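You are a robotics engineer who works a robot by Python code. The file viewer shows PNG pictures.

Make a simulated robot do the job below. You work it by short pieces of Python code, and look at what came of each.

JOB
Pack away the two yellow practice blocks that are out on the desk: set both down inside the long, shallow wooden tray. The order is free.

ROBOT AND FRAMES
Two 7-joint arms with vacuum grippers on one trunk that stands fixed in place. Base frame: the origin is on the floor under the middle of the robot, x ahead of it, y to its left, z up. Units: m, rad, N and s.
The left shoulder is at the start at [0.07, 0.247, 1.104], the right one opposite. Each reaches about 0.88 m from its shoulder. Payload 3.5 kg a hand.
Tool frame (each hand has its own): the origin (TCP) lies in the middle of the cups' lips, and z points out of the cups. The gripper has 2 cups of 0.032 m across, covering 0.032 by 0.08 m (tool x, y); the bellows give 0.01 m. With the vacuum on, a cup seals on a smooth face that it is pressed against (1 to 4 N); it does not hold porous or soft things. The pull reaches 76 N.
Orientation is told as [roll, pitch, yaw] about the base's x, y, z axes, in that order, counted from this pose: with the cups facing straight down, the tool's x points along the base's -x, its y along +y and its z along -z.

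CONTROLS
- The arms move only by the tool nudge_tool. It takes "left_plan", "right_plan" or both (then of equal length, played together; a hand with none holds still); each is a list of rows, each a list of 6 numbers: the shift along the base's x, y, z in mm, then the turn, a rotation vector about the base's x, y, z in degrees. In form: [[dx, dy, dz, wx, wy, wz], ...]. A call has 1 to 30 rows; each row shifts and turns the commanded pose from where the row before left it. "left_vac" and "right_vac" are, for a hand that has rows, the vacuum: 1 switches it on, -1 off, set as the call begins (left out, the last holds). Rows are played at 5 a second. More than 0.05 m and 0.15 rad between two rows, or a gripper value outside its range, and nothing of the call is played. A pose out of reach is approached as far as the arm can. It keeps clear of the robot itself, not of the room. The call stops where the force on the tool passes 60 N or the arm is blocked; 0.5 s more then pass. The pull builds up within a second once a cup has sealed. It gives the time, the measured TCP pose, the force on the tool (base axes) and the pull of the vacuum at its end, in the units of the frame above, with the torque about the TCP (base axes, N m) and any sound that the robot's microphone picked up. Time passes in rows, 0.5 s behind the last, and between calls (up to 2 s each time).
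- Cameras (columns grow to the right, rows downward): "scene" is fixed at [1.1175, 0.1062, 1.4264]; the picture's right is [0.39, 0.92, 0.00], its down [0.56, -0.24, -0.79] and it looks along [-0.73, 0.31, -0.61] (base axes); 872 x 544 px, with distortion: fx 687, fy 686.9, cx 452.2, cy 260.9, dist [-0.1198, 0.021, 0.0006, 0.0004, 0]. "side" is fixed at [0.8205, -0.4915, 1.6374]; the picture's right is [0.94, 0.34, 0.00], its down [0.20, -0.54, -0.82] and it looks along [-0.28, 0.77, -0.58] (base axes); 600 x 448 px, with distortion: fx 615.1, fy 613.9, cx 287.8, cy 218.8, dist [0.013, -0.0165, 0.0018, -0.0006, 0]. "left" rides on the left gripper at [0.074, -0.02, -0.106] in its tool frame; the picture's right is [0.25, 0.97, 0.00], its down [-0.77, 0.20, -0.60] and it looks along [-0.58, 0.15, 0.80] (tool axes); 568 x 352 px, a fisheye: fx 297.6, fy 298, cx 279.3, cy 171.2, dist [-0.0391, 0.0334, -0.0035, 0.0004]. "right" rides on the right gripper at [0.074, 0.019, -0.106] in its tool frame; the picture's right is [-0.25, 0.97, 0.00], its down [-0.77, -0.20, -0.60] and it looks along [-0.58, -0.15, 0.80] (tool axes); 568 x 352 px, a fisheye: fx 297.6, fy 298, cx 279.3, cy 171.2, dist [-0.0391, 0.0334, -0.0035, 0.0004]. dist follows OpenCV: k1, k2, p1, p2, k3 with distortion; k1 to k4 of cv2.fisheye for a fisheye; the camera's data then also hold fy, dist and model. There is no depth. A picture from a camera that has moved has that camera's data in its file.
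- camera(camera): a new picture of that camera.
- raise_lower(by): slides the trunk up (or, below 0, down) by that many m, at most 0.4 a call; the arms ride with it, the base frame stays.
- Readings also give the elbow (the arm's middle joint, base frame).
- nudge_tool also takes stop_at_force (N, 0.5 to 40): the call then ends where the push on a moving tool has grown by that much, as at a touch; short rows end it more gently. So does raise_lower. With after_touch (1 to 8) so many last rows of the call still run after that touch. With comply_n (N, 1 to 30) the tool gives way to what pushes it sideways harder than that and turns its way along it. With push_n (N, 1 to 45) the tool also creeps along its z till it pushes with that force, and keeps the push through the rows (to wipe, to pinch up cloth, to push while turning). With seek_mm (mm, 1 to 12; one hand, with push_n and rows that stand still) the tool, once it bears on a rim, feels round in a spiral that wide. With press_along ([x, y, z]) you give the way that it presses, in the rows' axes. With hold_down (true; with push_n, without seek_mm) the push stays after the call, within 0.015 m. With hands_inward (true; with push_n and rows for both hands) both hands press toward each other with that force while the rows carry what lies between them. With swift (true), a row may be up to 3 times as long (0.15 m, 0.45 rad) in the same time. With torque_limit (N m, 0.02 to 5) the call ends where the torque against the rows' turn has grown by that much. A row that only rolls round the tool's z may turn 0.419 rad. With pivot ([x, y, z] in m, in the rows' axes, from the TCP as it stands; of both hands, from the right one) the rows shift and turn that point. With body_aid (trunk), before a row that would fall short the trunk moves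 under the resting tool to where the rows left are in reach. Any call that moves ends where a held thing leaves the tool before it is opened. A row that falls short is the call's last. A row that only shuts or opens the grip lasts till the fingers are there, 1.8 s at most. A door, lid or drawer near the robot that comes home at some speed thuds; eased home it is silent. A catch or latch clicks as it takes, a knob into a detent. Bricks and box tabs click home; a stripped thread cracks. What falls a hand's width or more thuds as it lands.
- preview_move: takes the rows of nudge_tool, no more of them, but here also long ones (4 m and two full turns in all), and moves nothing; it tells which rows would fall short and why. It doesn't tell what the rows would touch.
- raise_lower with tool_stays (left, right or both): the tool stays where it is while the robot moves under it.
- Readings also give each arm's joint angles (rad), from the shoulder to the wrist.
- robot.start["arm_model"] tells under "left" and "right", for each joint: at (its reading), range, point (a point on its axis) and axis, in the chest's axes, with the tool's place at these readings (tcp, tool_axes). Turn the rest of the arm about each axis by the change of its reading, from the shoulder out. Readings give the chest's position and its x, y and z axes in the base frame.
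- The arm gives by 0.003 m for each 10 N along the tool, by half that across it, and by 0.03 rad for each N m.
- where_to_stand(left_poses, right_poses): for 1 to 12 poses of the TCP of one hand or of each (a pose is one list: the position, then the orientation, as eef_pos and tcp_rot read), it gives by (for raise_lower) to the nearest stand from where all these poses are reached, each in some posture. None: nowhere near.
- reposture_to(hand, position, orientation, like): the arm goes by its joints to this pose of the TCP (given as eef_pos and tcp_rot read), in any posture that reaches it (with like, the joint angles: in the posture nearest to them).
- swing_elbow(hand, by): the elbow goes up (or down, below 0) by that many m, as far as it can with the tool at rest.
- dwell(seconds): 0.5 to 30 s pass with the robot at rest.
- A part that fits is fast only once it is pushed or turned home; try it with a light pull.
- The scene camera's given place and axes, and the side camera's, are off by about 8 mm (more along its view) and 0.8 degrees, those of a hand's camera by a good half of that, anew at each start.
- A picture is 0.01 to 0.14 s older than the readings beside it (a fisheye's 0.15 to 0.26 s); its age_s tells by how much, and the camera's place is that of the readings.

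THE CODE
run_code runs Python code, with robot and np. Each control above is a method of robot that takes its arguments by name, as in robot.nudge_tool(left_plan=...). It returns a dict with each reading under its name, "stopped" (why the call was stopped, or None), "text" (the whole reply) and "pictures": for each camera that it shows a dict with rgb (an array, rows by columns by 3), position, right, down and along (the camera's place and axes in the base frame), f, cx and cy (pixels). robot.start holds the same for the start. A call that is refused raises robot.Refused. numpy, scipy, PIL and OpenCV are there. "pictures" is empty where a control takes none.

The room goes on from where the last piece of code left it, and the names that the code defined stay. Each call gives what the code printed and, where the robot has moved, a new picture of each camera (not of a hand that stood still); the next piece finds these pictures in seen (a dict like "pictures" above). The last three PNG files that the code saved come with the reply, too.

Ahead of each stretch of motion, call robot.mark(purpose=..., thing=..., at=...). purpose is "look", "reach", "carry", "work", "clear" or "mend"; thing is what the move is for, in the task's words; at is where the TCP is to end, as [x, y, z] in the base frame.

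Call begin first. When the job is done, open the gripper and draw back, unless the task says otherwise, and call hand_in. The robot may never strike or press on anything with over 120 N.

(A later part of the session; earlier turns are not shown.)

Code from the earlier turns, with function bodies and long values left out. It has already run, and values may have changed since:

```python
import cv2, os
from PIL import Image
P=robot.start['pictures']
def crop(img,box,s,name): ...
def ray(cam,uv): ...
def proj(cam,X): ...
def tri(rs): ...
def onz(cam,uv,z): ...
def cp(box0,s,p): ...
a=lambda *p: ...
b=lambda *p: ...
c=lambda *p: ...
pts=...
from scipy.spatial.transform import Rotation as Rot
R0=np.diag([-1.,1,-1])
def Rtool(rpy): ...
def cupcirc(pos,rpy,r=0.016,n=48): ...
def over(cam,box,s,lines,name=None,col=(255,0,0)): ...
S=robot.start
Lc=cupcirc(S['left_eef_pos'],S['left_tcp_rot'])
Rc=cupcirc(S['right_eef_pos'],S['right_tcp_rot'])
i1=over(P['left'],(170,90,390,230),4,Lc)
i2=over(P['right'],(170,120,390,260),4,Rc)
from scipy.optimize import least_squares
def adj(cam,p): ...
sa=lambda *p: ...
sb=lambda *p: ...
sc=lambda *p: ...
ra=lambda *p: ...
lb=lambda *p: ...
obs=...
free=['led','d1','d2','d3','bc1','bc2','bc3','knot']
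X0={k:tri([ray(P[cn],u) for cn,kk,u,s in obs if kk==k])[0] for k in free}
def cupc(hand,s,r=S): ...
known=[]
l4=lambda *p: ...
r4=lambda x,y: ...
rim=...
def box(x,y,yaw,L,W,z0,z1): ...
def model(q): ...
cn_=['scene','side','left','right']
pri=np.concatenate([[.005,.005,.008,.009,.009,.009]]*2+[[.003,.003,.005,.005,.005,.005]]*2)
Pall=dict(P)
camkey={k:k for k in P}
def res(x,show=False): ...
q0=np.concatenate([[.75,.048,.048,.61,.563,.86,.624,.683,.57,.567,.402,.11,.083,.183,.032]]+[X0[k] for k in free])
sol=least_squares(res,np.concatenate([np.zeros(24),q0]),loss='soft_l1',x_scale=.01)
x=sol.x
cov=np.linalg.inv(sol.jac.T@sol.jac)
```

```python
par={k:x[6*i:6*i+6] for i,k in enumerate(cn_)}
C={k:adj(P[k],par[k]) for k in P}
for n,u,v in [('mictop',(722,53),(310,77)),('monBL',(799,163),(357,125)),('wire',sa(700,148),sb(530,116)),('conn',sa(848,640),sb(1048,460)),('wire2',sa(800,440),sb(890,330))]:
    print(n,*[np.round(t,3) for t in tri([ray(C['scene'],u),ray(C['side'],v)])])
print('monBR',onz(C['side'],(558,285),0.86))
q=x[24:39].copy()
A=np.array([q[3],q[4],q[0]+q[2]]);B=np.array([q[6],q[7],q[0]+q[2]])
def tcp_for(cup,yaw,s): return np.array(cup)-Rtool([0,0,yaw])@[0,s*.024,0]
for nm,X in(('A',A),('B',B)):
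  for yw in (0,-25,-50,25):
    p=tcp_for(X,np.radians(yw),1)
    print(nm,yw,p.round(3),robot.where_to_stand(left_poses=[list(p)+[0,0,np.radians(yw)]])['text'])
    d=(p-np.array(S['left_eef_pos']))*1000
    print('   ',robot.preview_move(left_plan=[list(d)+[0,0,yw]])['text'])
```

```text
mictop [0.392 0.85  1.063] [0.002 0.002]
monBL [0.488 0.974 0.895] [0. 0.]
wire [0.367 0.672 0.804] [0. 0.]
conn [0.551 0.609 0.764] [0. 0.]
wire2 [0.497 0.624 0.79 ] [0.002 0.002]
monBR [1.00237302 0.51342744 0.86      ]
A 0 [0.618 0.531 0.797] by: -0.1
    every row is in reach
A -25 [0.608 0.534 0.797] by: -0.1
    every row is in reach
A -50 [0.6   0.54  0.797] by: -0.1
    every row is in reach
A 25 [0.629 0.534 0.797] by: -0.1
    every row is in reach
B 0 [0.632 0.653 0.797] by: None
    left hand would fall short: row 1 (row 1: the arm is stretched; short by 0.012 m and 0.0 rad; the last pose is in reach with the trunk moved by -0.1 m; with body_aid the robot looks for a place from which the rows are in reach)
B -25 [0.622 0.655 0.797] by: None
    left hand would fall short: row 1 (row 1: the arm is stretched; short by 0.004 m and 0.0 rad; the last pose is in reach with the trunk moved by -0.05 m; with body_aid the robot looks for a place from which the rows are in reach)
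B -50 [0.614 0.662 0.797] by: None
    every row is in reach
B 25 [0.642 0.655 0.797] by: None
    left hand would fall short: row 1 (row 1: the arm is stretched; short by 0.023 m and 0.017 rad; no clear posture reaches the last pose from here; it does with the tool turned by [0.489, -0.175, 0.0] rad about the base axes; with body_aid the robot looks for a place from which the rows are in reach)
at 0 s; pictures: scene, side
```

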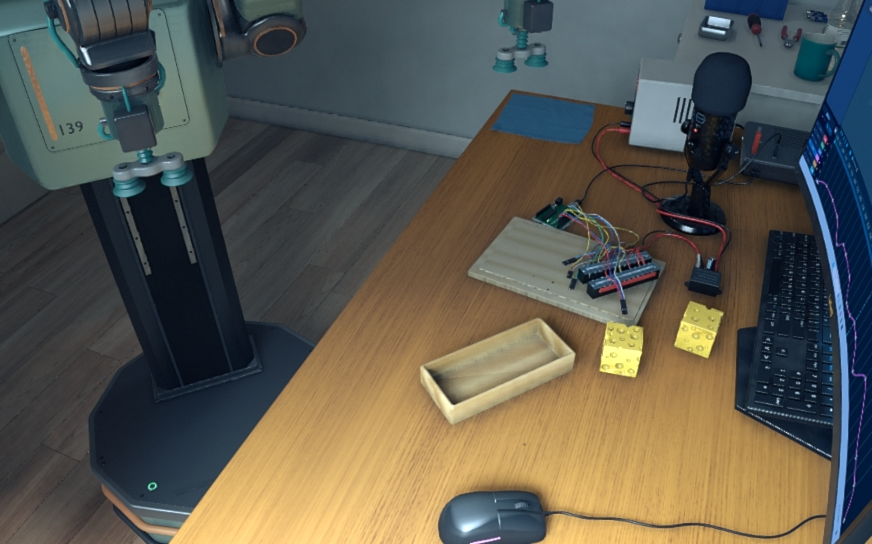

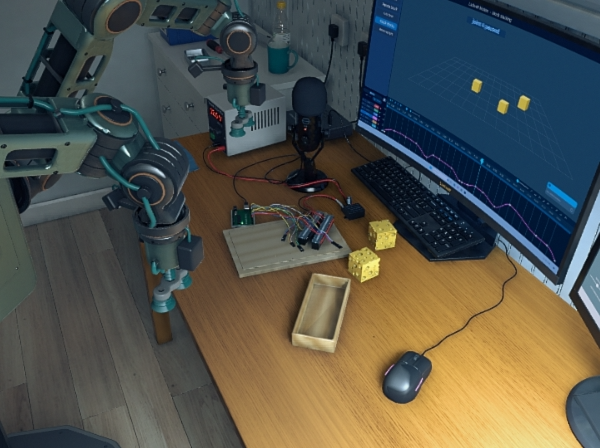

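```python
for u in [(799,163),(815,215),(828,280),(835,360),(832,460)]: print(onz(C['scene'],u,.895).round(3),end=' ')
print(onz(C['side'],(558,285),.895).round(3))
def path(p0,y0,wps,y1,step=0.034,n=None,yaw_span=(0,1)):
    # smooth Bezier through control points, eased; yaw in degrees
    cps=np.array([p0]+list(wps),float);t=np.linspace(0,1,400)[:,None]
    Q=[np.repeat(c_[None],400,0) for c_ in cps]
    while len(Q)>1: Q=[(1-t)*Q[i]+t*Q[i+1] for i in range(len(Q)-1)]
    Q=Q[0];s=np.r_[0,np.cumsum(np.linalg.norm(np.diff(Q,axis=0),axis=1))]
    if n is None: n=int(np.ceil(max(1.5*s[-1]/step,1.6*abs(y1-y0)/7.5/(yaw_span[1]-yaw_span[0]),3)))
    u=np.linspace(0,1,n+1);e=u*u*(3-2*u)
    pos=np.stack([np.interp(e*s[-1],s,Q[:,i]) for i in range(3)],1)
    v=np.clip((u-yaw_span[0])/(yaw_span[1]-yaw_span[0]),0,1);yw=y0+(y1-y0)*v*v*(3-2*v)
    return [[*map(float,d*1000),0,0,float(w)] for d,w in zip(np.diff(pos,axis=0),np.diff(yw))],pos
def st(r):
    return np.array(r['left_eef_pos']),float(np.degrees(r['left_tcp_rot'][2]))
yT=np.degrees(q[11]);yA=np.degrees(q[5])-90;yB=np.degrees(q[8])-90
hov=tcp_for(A,np.radians(yA),1)+[0,0,.035]
robot.mark(purpose='reach',thing='near yellow practice block',at=[float(v) for v in hov])
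r=robot.raise_lower(by=-0.1);print(r['text'])
p0,y0=st(r)
rows,pos=path(p0,y0,[hov+[-.03,0,.10],hov],yA)
pv=robot.preview_move(left_plan=rows);print(len(rows),pv['text'])
if 'every row' in pv['text']:
    r=robot.nudge_tool(left_plan=rows);print(r['text'],hov,yA)
```

```text
[0.488 0.973 0.895] [0.609 0.879 0.895] [0.724 0.779 0.895] [0.829 0.675 0.895] [0.924 0.568 0.895] [0.994 0.468 0.895]
clock: 1.8
left_eef_pos: [0.3535, 0.5266, 0.9785]
left_tcp_rot: [0.0, 0.001, -0.001]
left_wrist_force: [0.8, -0.3, 1.3]
left_wrist_torque: [0.01, -0.01, 0.01]
left_pull: 0.1
left_joint angles: [2.571, -0.051, -1.283, 1.941, -0.913, -0.838, -0.464]
left_elbow: [0.2696, 0.2598, 1.3052]
right_eef_pos: [0.4564, 0.0471, 0.9733]
right_tcp_rot: [0.0, -0.002, -0.001]
right_wrist_force: [-0.5, 0.2, -0.7]
right_wrist_torque: [-0.02, 0.02, 0.01]
right_pull: 0.0
right_joint angles: [2.55, -0.099, 0.997, 1.618, 0.801, -0.941, 0.236]
right_elbow: [0.2812, -0.1853, 1.2876]
trunk travel left (down, up): [-0.5, 0.34]
chest position: [-0.001, -0.0001, 1.0054]
chest axes: [[1.0, 0.0, 0.0001], [0.0, 1.0, 0.0], [-0.0001, 0.0, 1.0]]
14 every row is in reach
clock: 5.0
left_eef_pos: [0.6037, 0.5376, 0.8305]
left_tcp_rot: [0.003, 0.0, -0.671]
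left_wrist_force: [0.2, 0.4, 0.2]
left_wrist_torque: [0.02, -0.01, -0.01]
left_pull: 0.0
left_joint angles: [2.073, 0.279, -0.764, 1.044, -0.913, -0.871, -0.524]
left_elbow: [0.3785, 0.3665, 1.1455]
right_eef_pos: [0.4561, 0.0459, 0.9727]
right_tcp_rot: [0.0, -0.002, -0.001]
right_wrist_force: [0.1, -0.4, 0.2]
right_wrist_torque: [0.0, -0.03, -0.03]
right_pull: 0.0
right_joint angles: [2.55, -0.099, 0.997, 1.618, 0.801, -0.939, 0.237]
right_elbow: [0.2812, -0.1853, 1.2876]
left joints allow a turn about the tool's z of: [2.793, -5.236]
trunk travel left (down, up): [-0.5, 0.34]
chest position: [-0.0008, 0.0002, 1.0053]
chest axes: [[1.0, 0.0, -0.0001], [0.0, 1.0, -0.0003], [0.0001, 0.0003, 1.0]] [0.6034096  0.53666793 0.83224711] -38.64656837233184
at 5 s; pictures: scene, right, left, side
```

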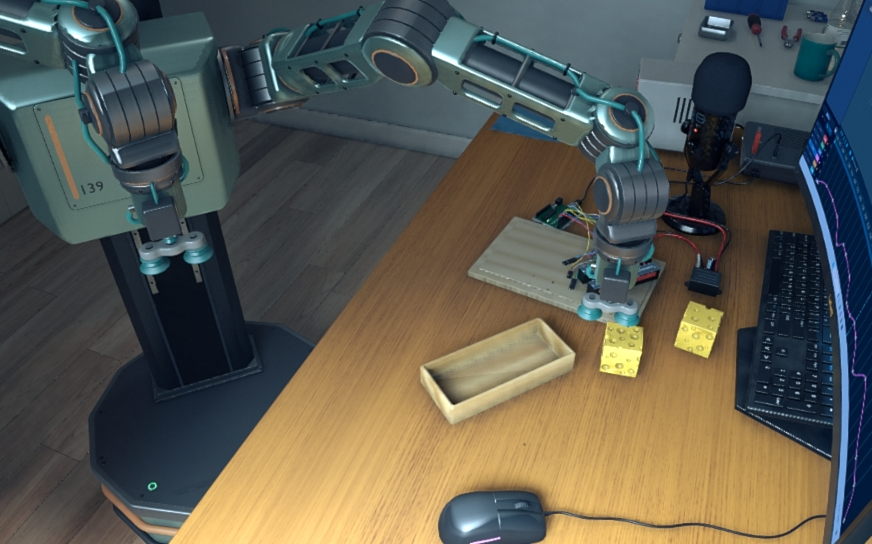

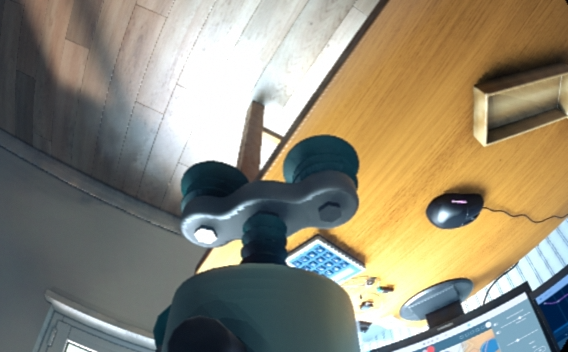

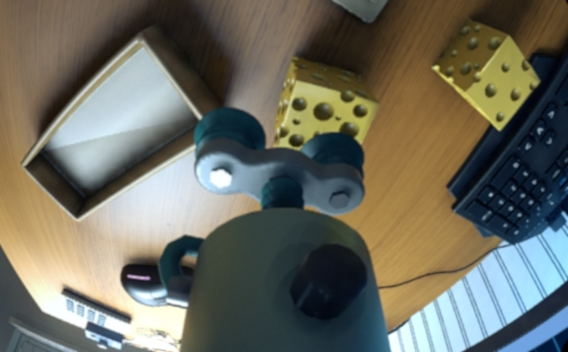

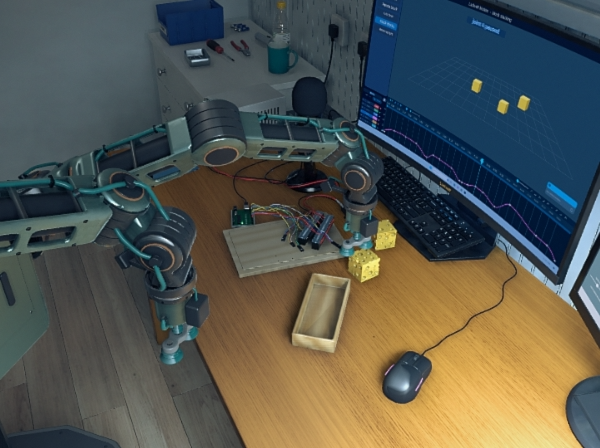

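```python
def edges(Bx):
    E=[]
    for a_ in Bx:
        for b_ in Bx:
            if a_<b_ and sum(i!=j for i,j in zip(a_,b_))==1: E.append(np.linspace(Bx[a_],Bx[b_],12))
    return E
def scene_lines(q):
    return edges(box(q[3],q[4],q[5],q[1],q[1],q[0],q[0]+q[2]))+edges(box(q[6],q[7],q[8],q[1],q[1],q[0],q[0]+q[2]))+edges(box(*q[9:14],q[0],q[0]+q[14]))
r1=r;P1={k:dict(v) for k,v in seen.items()}
C1={k:adj(P1[k],par[k]) for k in P1}
cc=cupcirc(r['left_eef_pos'],r['left_tcp_rot'])
down=[c_*[1,1,0]+[0,0,A[2]] for c_ in cc[1:]]
over(C1['left'],(0,0,568,240),2.5,scene_lines(q)+cc+down,'a.png')
over(C1['scene'],(560,270,740,390),7,scene_lines(q)+cc+down,'b.png')
crop(P1['left']['rgb'],(260,10,550,170),5,'c.png')
```

```text
at 5 s; pictures: a.png, b.png, c.png
```

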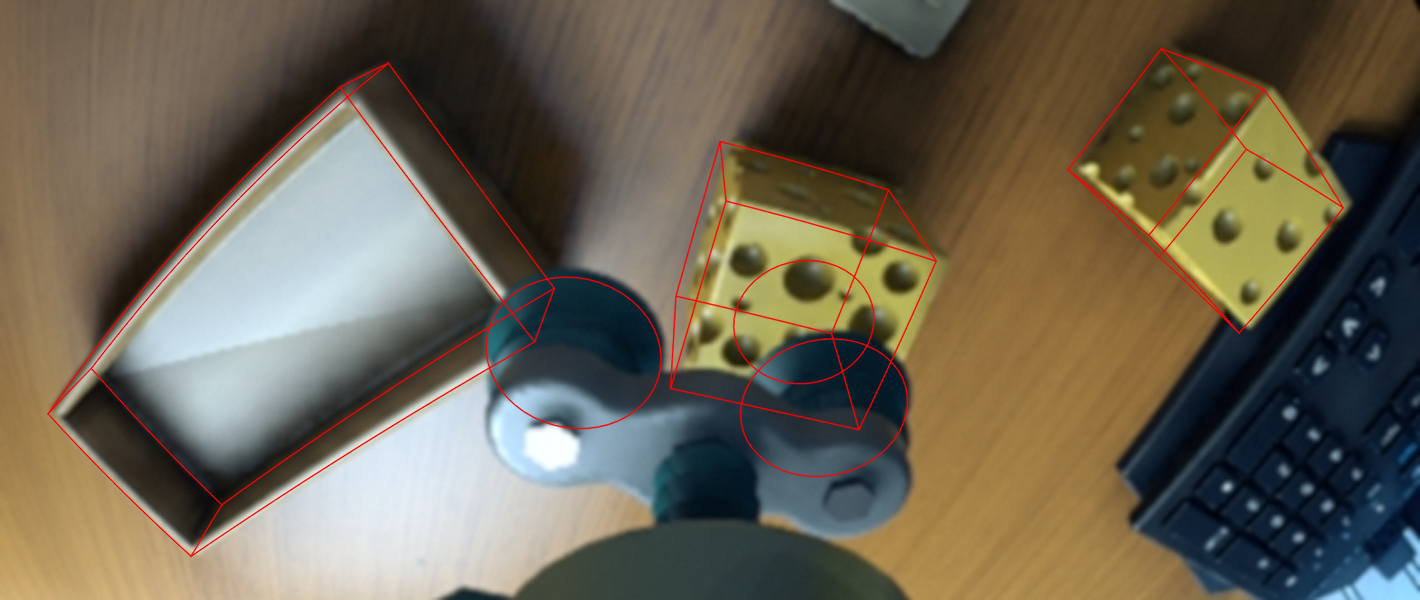

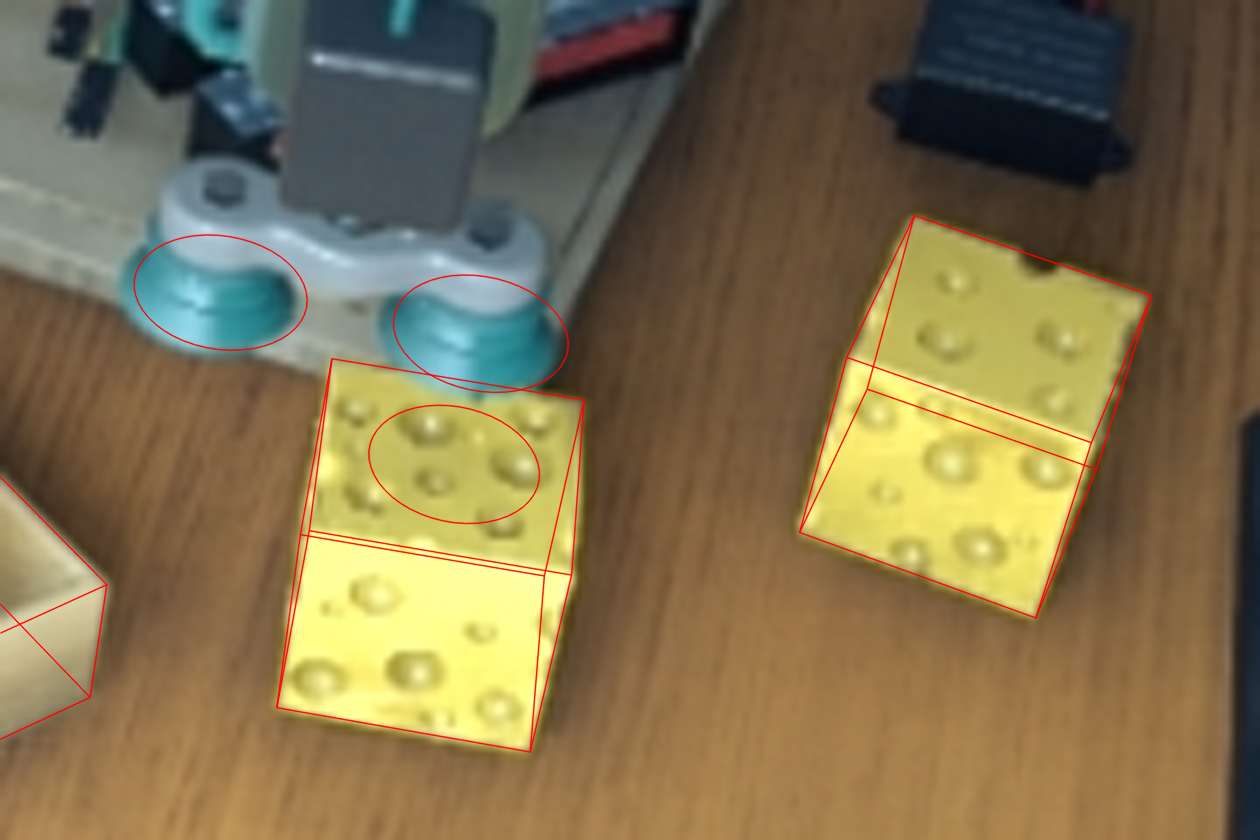

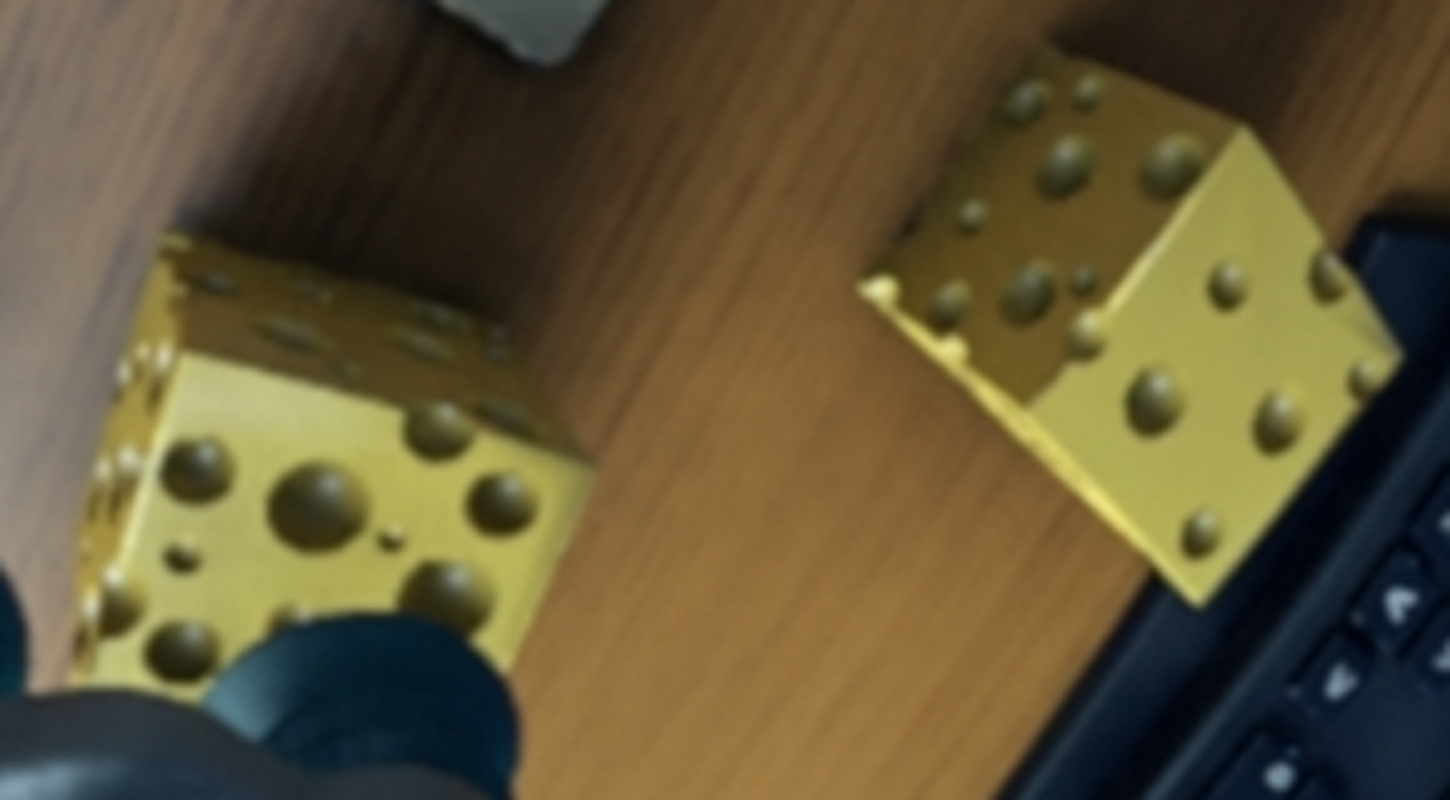

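```python
Pall['left1']=P1['left'];camkey['left1']='left'
lc=lambda *p:cp((260,10),5,p); la=lambda *p:cp((0,0),2.5,p)
obs+=[('left1','A_t_farleft',lc(183,351),.7),('left1','A_t_farright',lc(598,464),.7),('left1','A_b_fl',lc(165,232),.8),
('left1','B_t_fl',lc(1243,124),.7),('left1','B_t_fr',lc(1406,353),.7),('left1','B_t_nr',lc(1199,609),.7),('left1','B_t_nl',lc(1027,412),.9),('left1','B_b_nl',lc(856,289),.7),
('left1','T_t_1',la(52,410),1),('left1','T_t_2',la(194,553),1),('left1','T_t_4',la(348,86),1)]
for s in(-1,1):
    X=cupc('left',s,r1);known.append(('scene',X,proj(C1['scene'],X)[0]+np.array([-13,5])/7,.5))
sol=least_squares(res,x,loss='soft_l1',x_scale=.01);x=sol.x;res(x,True)
q=x[24:39].copy();print(q.round(4));par={k:x[6*i:6*i+6] for i,k in enumerate(cn_)}
A=np.array([q[3],q[4],q[0]+q[2]]);B=np.array([q[6],q[7],q[0]+q[2]])
p0,y0=st(r1);g=tcp_for(A,np.radians(y0),1);print(g,g-p0)
assert np.linalg.norm((g-p0)[:2])<.005
robot.mark(purpose='reach',thing='near yellow practice block',at=[float(v) for v in g])
d=(g-p0)*1000
rows=[[d[0]/2,d[1]/2,(d[2]+8)/2,0,0,0]]*2+[[0,0,-4,0,0,0]]*2+[[0,0,-2.5,0,0,0]]*4
r=robot.nudge_tool(left_plan=[[float(v) for v in w] for w in rows],left_vac=1,stop_at_force=3);print(r['text'])
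```

```text
scene A_t_nearright [-0.2   1.03]
side B_t_nl [0.4 1.1]
scene T_t_2 [-0.95  1.61]
scene T_t_4 [ 1.02 -0.56]
right T_b_4 [-2.27 -0.05]
left1 B_t_nl [-1.08  0.92]
left1 T_t_1 [-0.59  1.21]
cup scene [-0.01  0.41]
cup scene [-0.07  0.14]
cup scene [ 0.14 -0.09]
cup scene [-0.32 -0.11]
cup side [0.49 0.26]
cup side [-0.11 -0.15]
cup side [-0.2  -0.18]
cup scene [ 0.03 -0.34]
cup scene [-0.15 -0.12]
rim left [ 0.23 -0.37 -0.3  -0.12 -0.3  -0.46 -0.29 -0.07]
rim left [0.49 0.18 0.34 0.36 0.1  0.29]
rim right [ 0.09 -0.2  -0.07 -0.11 -0.16  0.08 -0.01]
rim right [ 0.19 -0.13  0.14  0.33  0.16 -0.07  0.02  0.48]
[0.7494 0.0483 0.0478 0.6193 0.5585 0.9041 0.6321 0.681  0.6358 0.5747
 0.3955 0.1042 0.0822 0.1865 0.0305]
[0.60440307 0.53970053 0.79716525] [ 0.00070307  0.00210053 -0.03333475]
clock: 7.2
left_eef_pos: [0.6053, 0.5408, 0.7988]
left_tcp_rot: [0.035, -0.001, -0.672]
left_wrist_force: [0.5, -1.0, -0.1]
left_wrist_torque: [0.67, -0.59, -0.03]
left_pull: 37.3
left_joint angles: [2.018, 0.257, -0.787, 1.075, -0.876, -0.766, -0.555]
left_elbow: [0.3846, 0.3556, 1.1318]
right_eef_pos: [0.4559, 0.0455, 0.9726]
right_tcp_rot: [0.0, -0.002, -0.001]
right_wrist_force: [0.0, -0.3, 0.0]
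right_wrist_torque: [0.01, 0.02, -0.02]
right_pull: 0.1
right_joint angles: [2.548, -0.099, 0.997, 1.618, 0.801, -0.939, 0.237]
right_elbow: [0.2835, -0.1832, 1.2869]
left joints allow a turn about the tool's z of: [2.793, -5.236]
trunk travel left (down, up): [-0.501, 0.339]
chest position: [-0.0009, -0.0001, 1.0053]
chest axes: [[1.0, 0.0, 0.0], [0.0, 1.0, 0.0], [0.0, 0.0, 1.0]]
stopped in row 5 (left hand): the force on the tool changed by as much as was asked; the commanded pose now lies on the row's line, as far along as the tool got
at 7 s; pictures: scene, left, side
```

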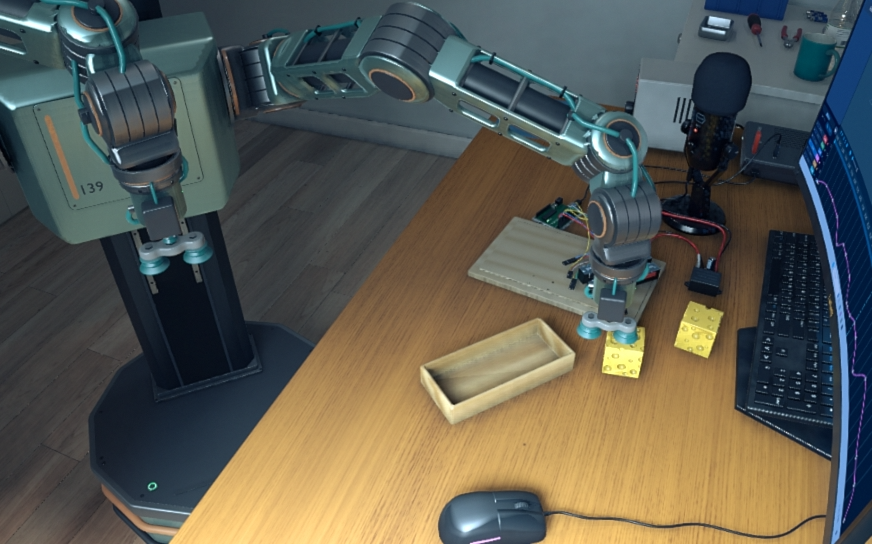

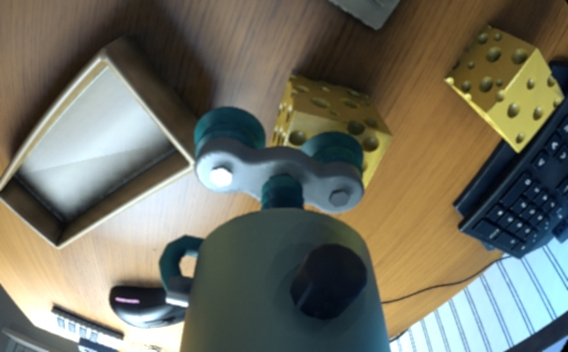

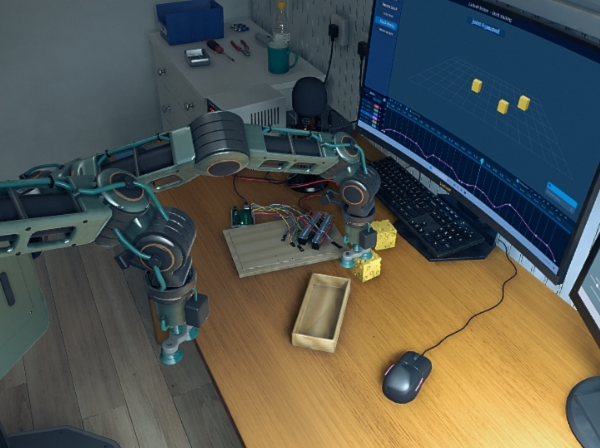

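```python
r2=r;P2={k:dict(v) for k,v in seen.items()}
C2={k:adj(P2[k],par[k]) for k in P2}
cc=cupcirc(r['left_eef_pos'],r['left_tcp_rot'])
over(C2['left'],(170,40,420,230),5,scene_lines(q)+cc,'a.png')
over(C2['scene'],(560,290,680,390),9,scene_lines(q)+cc,'b.png')
over(C2['side'],(325,230,405,295),12,scene_lines(q)+cc,'c.png')
```

```text
at 7 s; pictures: a.png, b.png, c.png
```

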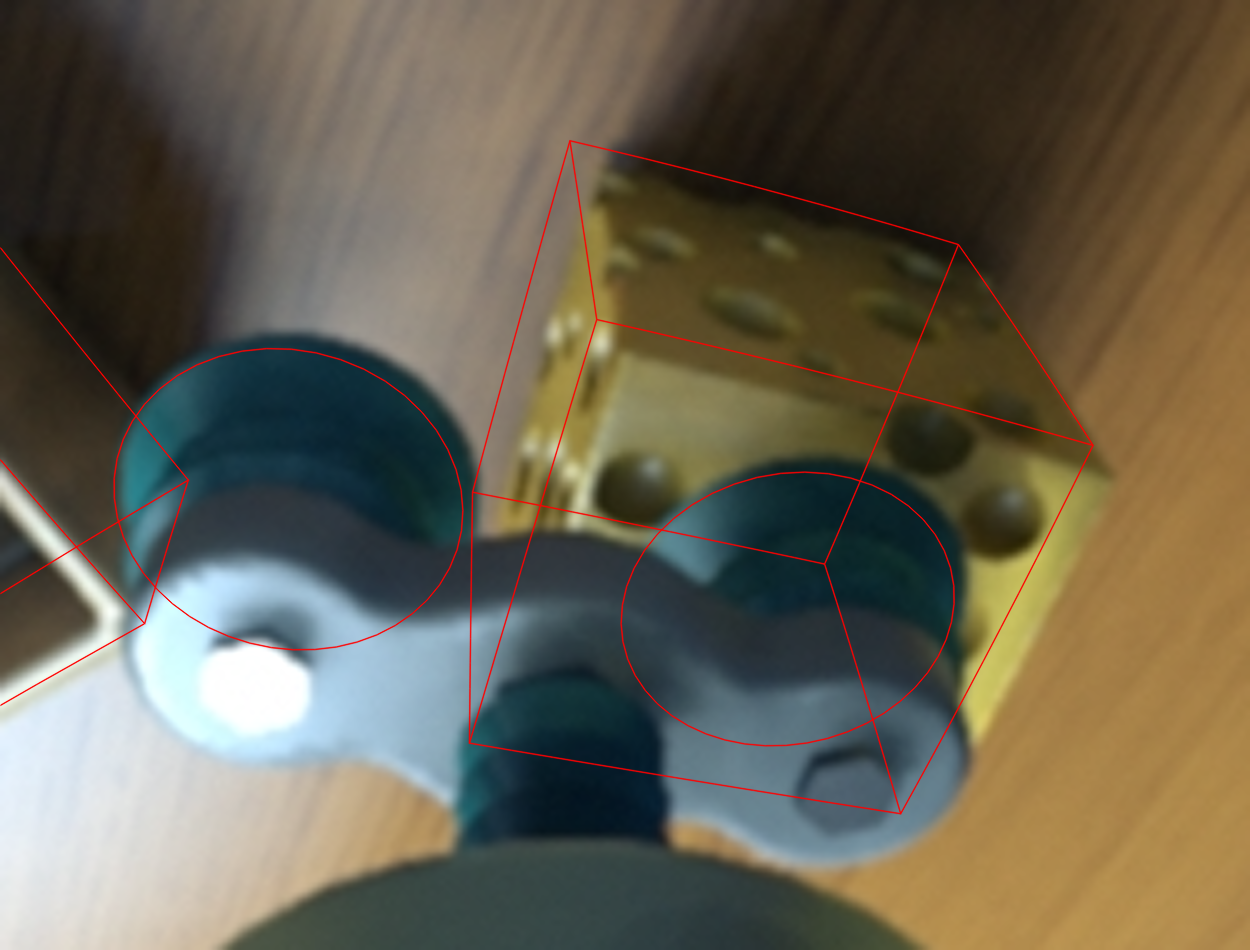

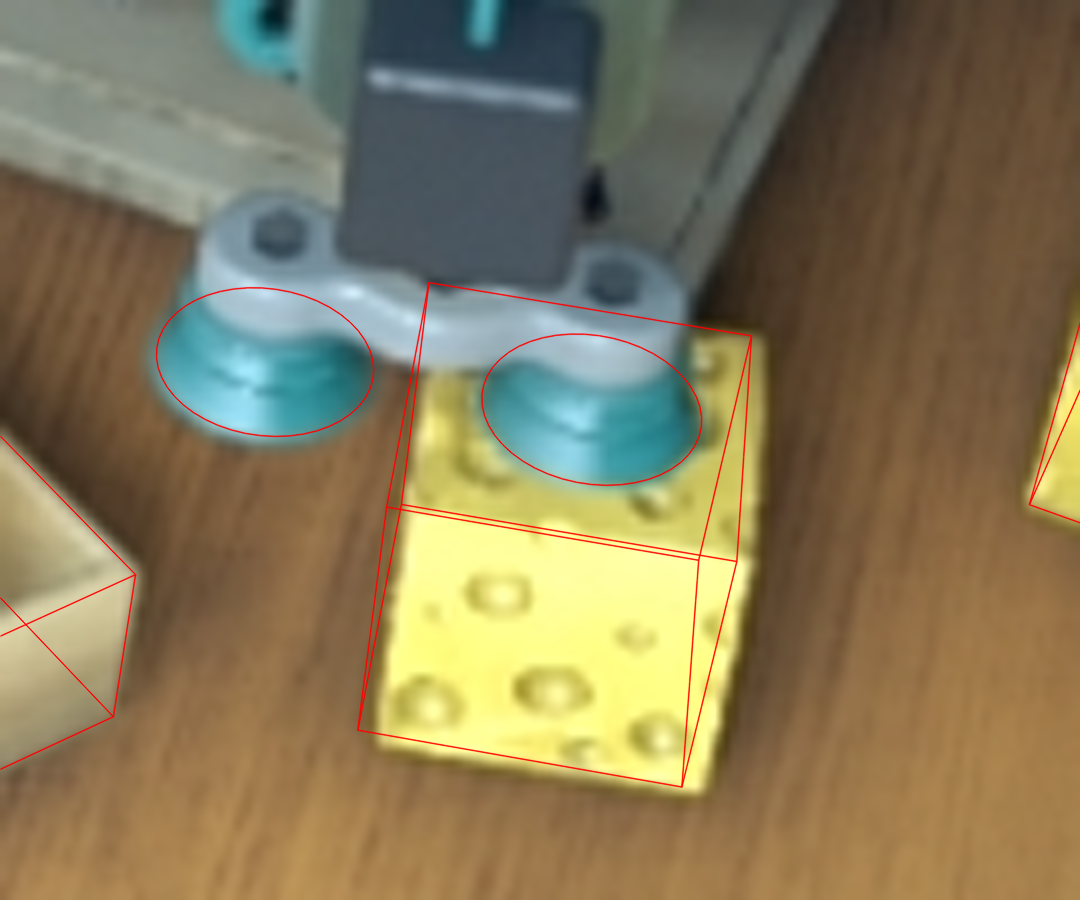

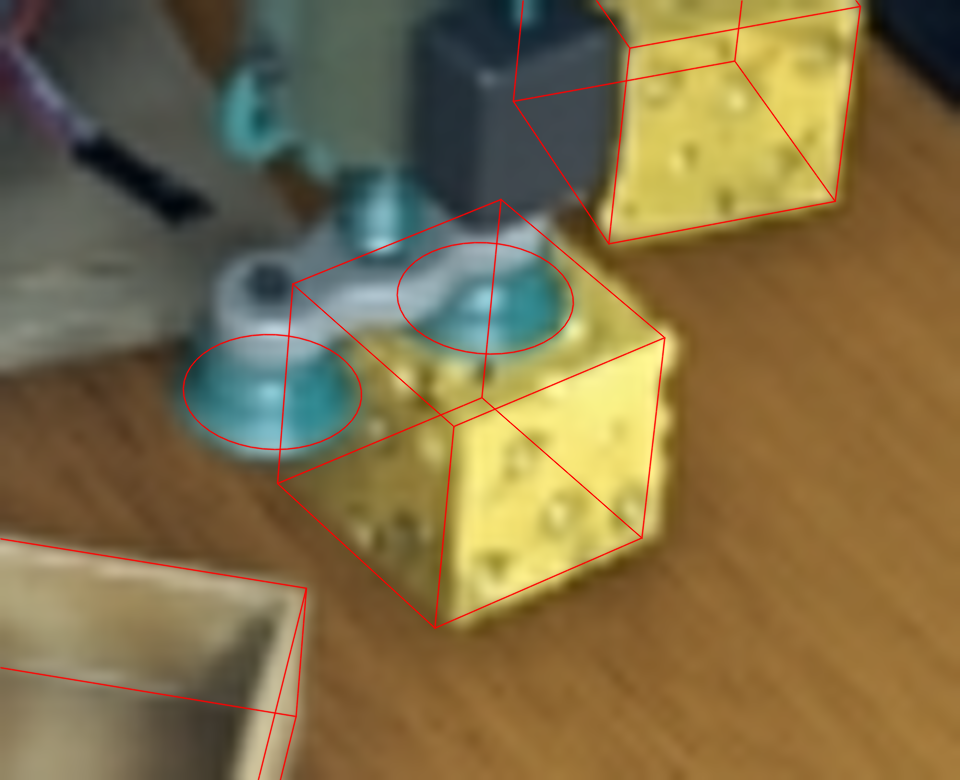

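```python
ax=np.array([-np.sin(q[11]),np.cos(q[11]),0]);Tc=np.array([q[9],q[10],0])
slotA=Tc-.04*ax;slotB=Tc+.04*ax
p0,y0=st(r2);y1=y0+(np.degrees(q[11])-np.degrees(q[5]))
def Rz(d): return Rot.from_euler('z',d,degrees=True).as_matrix()
hov=slotA-Rz(y1)@[0,.0256,0]+[0,0,p0[2]+.045]
rows,pos=path(p0,y0,[p0+[0,0,.08],p0+[0,0,.10],hov+[0,0,.05],hov],y1,step=.032,yaw_span=(.15,.95))
print(y1,len(rows));print(((pos-p0)*1000).round(0))
pv=robot.preview_move(left_plan=rows);print(pv['text'])
if 'every row' in pv['text']:
    robot.mark(purpose='carry',thing='near yellow practice block',at=[float(v) for v in hov-[0,0,.041]])
    r=robot.nudge_tool(left_plan=rows);print(r['text'],hov)
```

```text
-84.3371928574624 13
[[   0.    0.    0.]
 [  -0.   -0.    5.]
 [  -0.   -0.   17.]
 [  -0.   -2.   36.]
 [  -3.   -9.   59.]
 [  -8.  -30.   76.]
 [ -16.  -58.   84.]
 [ -24.  -88.   86.]
 [ -32. -117.   83.]
 [ -40. -143.   78.]
 [ -46. -165.   70.]
 [ -50. -181.   60.]
 [ -52. -187.   49.]
 [ -52. -188.   45.]]
every row is in reach
clock: 10.4
left_eef_pos: [0.5526, 0.3519, 0.8456]
left_tcp_rot: [0.0, 0.0, -1.475]
left_wrist_force: [-0.3, 0.0, -0.3]
left_wrist_torque: [0.11, -0.94, -0.03]
left_pull: 38.0
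left_joint angles: [2.171, -0.293, -0.937, 1.641, -1.093, -0.539, -1.199]
left_elbow: [0.3674, 0.1676, 1.1856]
right_eef_pos: [0.456, 0.0455, 0.9727]
right_tcp_rot: [0.0, -0.002, -0.001]
right_wrist_force: [1.0, -1.1, -0.1]
right_wrist_torque: [-0.02, -0.01, 0.03]
right_pull: 0.0
right_joint angles: [2.548, -0.099, 0.997, 1.618, 0.801, -0.939, 0.237]
right_elbow: [0.2835, -0.1832, 1.2869]
left joints allow a turn about the tool's z of: [1.92, -5.061]
trunk travel left (down, up): [-0.501, 0.339]
chest position: [-0.0008, -0.0002, 1.0053]
chest axes: [[1.0, 0.0, -0.0001], [0.0, 1.0, 0.0001], [0.0001, -0.0001, 1.0]] [0.55335278 0.35315324 0.8438    ]
at 10 s; pictures: scene, left, side
```

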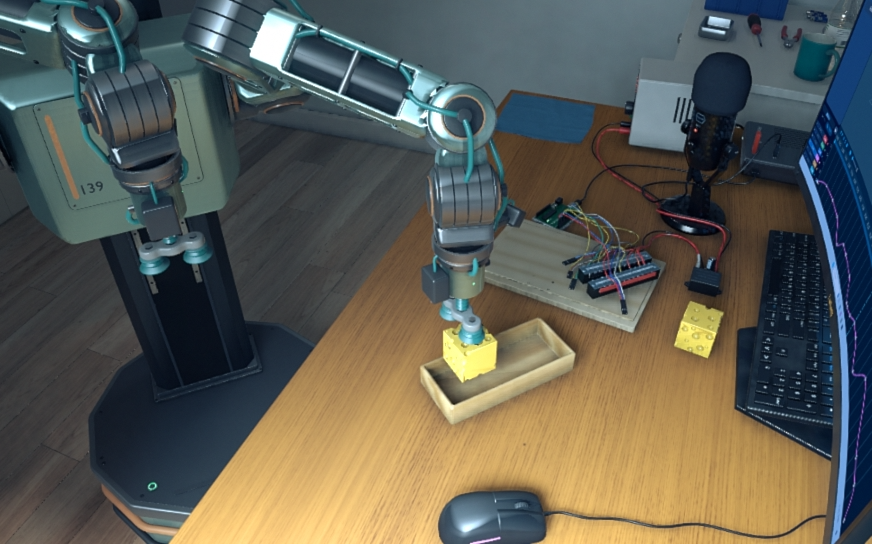

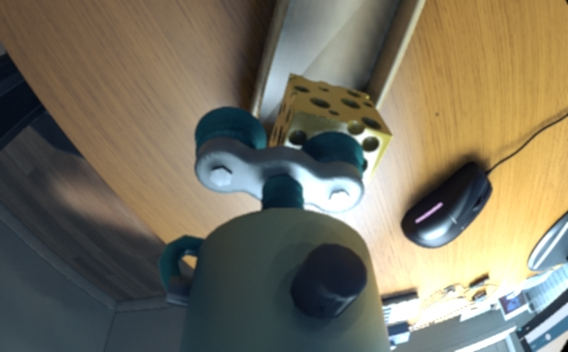

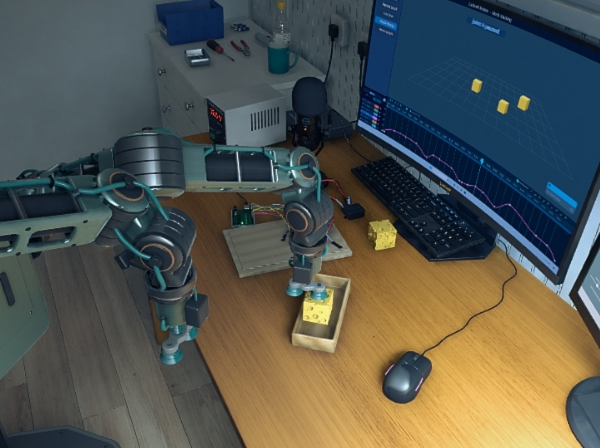

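```python
r3=r;P3={k:dict(v) for k,v in seen.items()}
C3={k:adj(P3[k],par[k]) for k in P3}
def held(r,off=(0,.0256),dy=0):
    p,y=st(r);c_=p+Rz(y)@[off[0],off[1],0]
    return c_,edges(box(c_[0],c_[1],np.radians(y+dy),q[1],q[1],p[2]-q[2],p[2]))
cA,E=held(r3);print(cA,slotA)
T=edges(box(*q[9:14],q[0],q[0]+q[14]))
over(C3['scene'],(405,300,590,435),6,E+T,'a.png')
over(C3['side'],(275,260,375,365),9,E+T,'b.png')
over(C3['left'],(200,0,450,200),4,E+T,'c.png')
```

```text
[0.57808263 0.35434864 0.8456    ] [0.57882784 0.35567929 0.        ]
at 10 s; pictures: a.png, b.png, c.png
```

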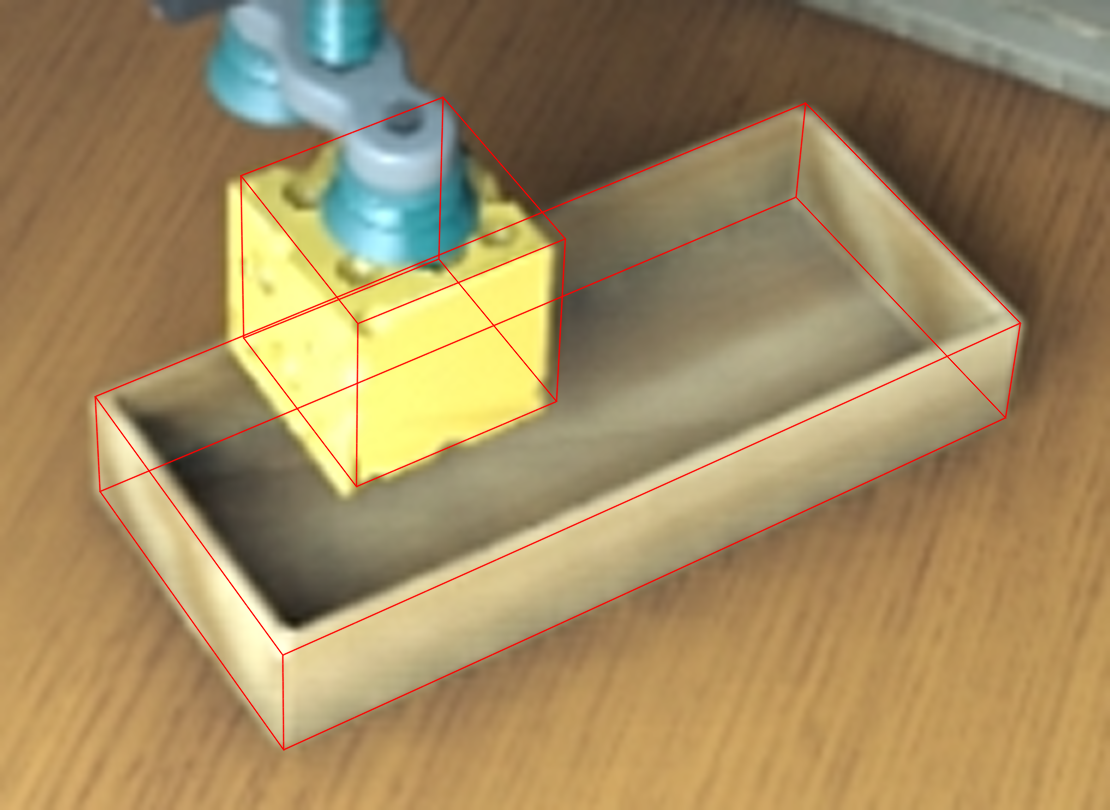

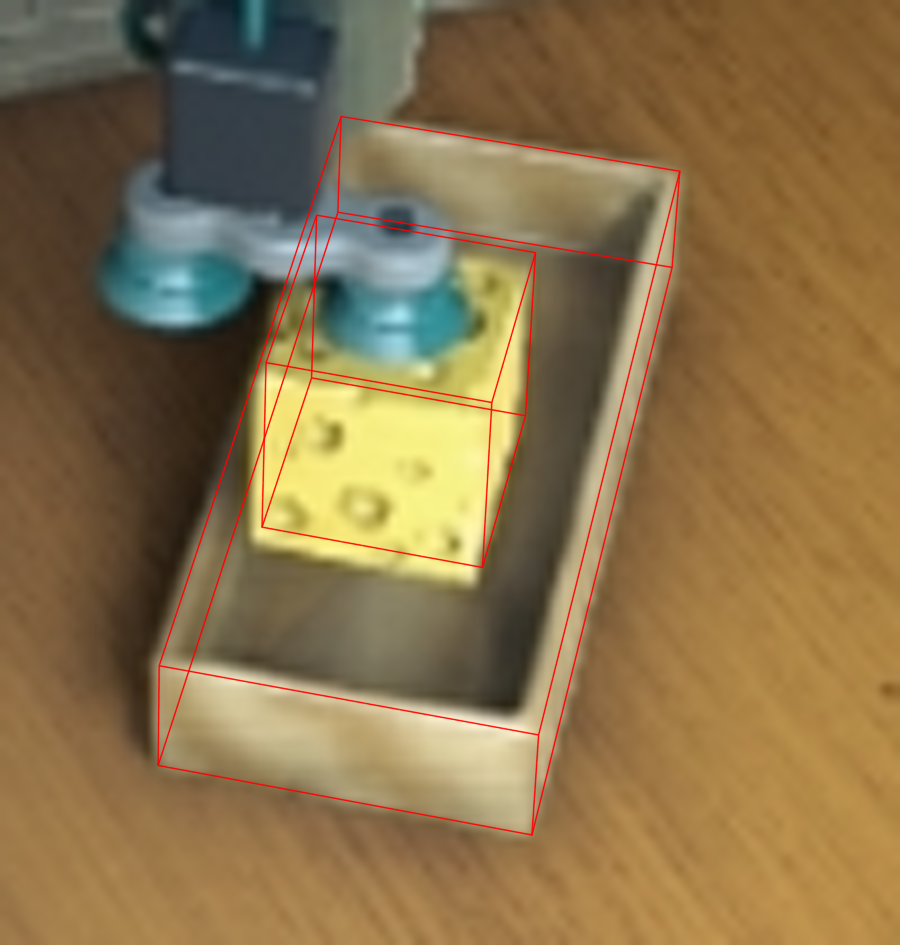

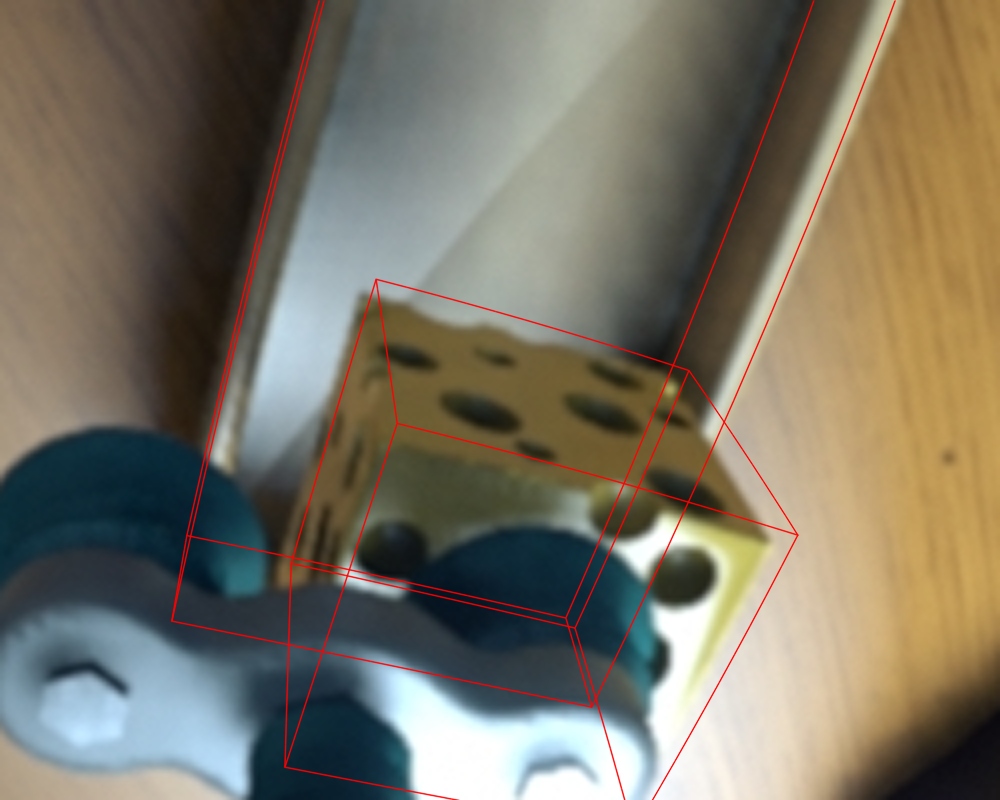

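```python
p0,y0=st(r3)
robot.mark(purpose='carry',thing='near yellow practice block',at=[float(p0[0]+.002),float(p0[1]+.002),0.802])
rows=[[1,1,-17,0,0,0]]*2+[[0,0,-3,0,0,0]]*2+[[0,0,-2,0,0,0]]*6
r=robot.nudge_tool(left_plan=rows,stop_at_force=3);print(r['text'])
```

```text
clock: 12.9
left_eef_pos: [0.5554, 0.3537, 0.8044]
left_tcp_rot: [0.0, 0.0, -1.473]
left_wrist_force: [0.0, 0.4, -0.9]
left_wrist_torque: [0.11, -0.92, 0.01]
left_pull: 37.9
left_joint angles: [2.098, -0.284, -0.915, 1.641, -1.045, -0.469, -1.218]
left_elbow: [0.3824, 0.1689, 1.1672]
right_eef_pos: [0.4559, 0.0455, 0.9726]
right_tcp_rot: [0.0, -0.002, -0.001]
right_wrist_force: [0.4, 0.3, -0.3]
right_wrist_torque: [-0.01, 0.01, 0.01]
right_pull: 0.1
right_joint angles: [2.548, -0.099, 0.997, 1.618, 0.801, -0.939, 0.237]
right_elbow: [0.2835, -0.1832, 1.2869]
left joints allow a turn about the tool's z of: [1.92, -5.061]
trunk travel left (down, up): [-0.501, 0.339]
chest position: [-0.0009, -0.0002, 1.0053]
chest axes: [[1.0, 0.0, 0.0], [0.0, 1.0, 0.0001], [0.0, -0.0001, 1.0]]
stopped in row 5 (left hand): the force on the tool changed by as much as was asked; the commanded pose now lies on the row's line, as far along as the tool got
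at 13 s; pictures: scene, left, side
```

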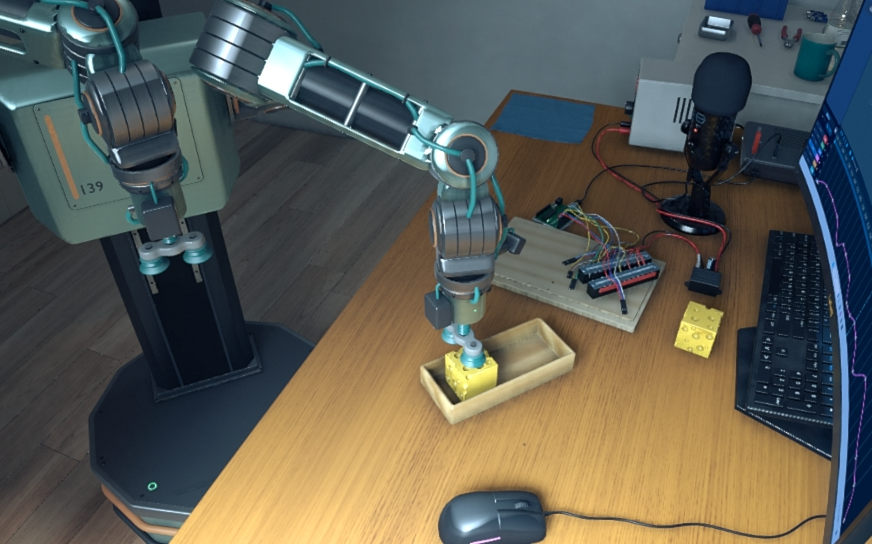

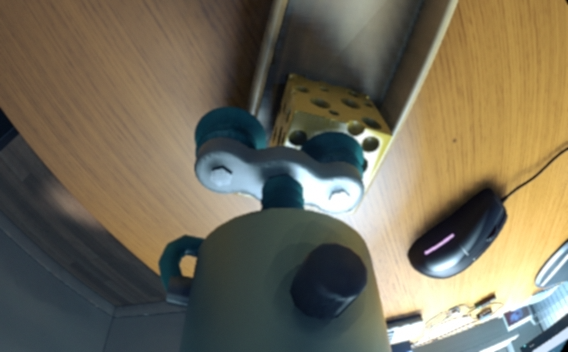

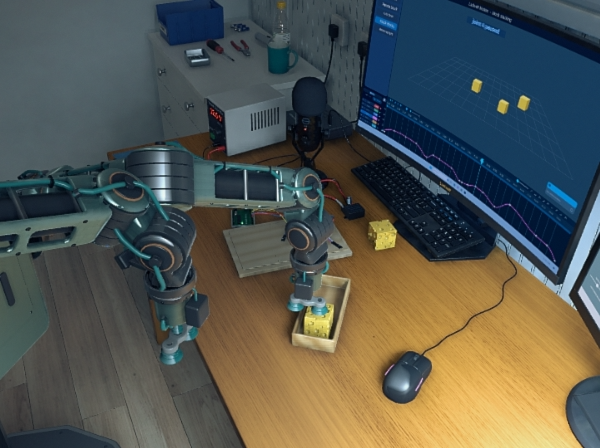

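```python
r4=r;p0,y0=st(r4)
yB=np.degrees(q[8])-90
gB=tcp_for(B,np.radians(yB),1)-Rz(yB)@[0,.001,0]
hov=gB+[0,0,.03]
rows,pos=path(p0,y0,[p0+[0,0,.09],(p0+hov)/2*[1,1,0]+[0,0,.90],hov+[0,0,.05],hov],yB,step=.036,yaw_span=(.15,.95))
pv=robot.preview_move(left_plan=rows+[[0,0,-38,0,0,0]]);print(len(rows),gB,yB,pv['text'])
if 'every row' in pv['text']:
    robot.mark(purpose='clear',thing='near yellow practice block',at=[float(v) for v in p0])
    r=robot.nudge_tool(left_plan=[[0,0,0,0,0,0]]*2,left_vac=-1);print(r['left_pull'],r['left_eef_pos'],r['left_tcp_rot'],r['left_wrist_force'],r['left_wrist_torque'])
    if r['left_pull']<2:
        robot.mark(purpose='reach',thing='far yellow practice block',at=[float(v) for v in gB])
        r=robot.nudge_tool(left_plan=rows);print(r['text'],hov)
```

```text
16 [0.61203023 0.66617417 0.79716525] -53.57010575217307 every row is in reach
0.0 [0.5553, 0.3543, 0.8037] [0.0, 0.0, -1.473] [0.1, 0.8, 0.4] [-0.01, -0.03, -0.02]
clock: 17.2
left_eef_pos: [0.6101, 0.6678, 0.8296]
left_tcp_rot: [0.001, 0.002, -0.938]
left_wrist_force: [-0.2, 0.5, -0.9]
left_wrist_torque: [0.0, -0.03, 0.0]
left_pull: 0.0
left_joint angles: [1.792, 0.688, -0.215, 0.309, -0.471, -1.417, -1.185]
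left_elbow: [0.3409, 0.4822, 1.0336]
right_eef_pos: [0.4561, 0.0457, 0.9726]
right_tcp_rot: [0.0, -0.002, -0.001]
right_wrist_force: [0.1, -0.6, 0.3]
right_wrist_torque: [0.02, -0.01, 0.01]
right_pull: 0.1
right_joint angles: [2.548, -0.099, 0.997, 1.618, 0.801, -0.939, 0.237]
right_elbow: [0.2805, -0.1847, 1.2888]
left joints allow a turn about the tool's z of: [1.745, -5.061]
trunk travel left (down, up): [-0.501, 0.339]
chest position: [-0.0008, 0.0, 1.0053]
chest axes: [[1.0, 0.0001, -0.0002], [-0.0001, 1.0, -0.0001], [0.0002, 0.0001, 1.0]] [0.61203023 0.66617417 0.82716525]
at 17 s; pictures: scene, left, side
```

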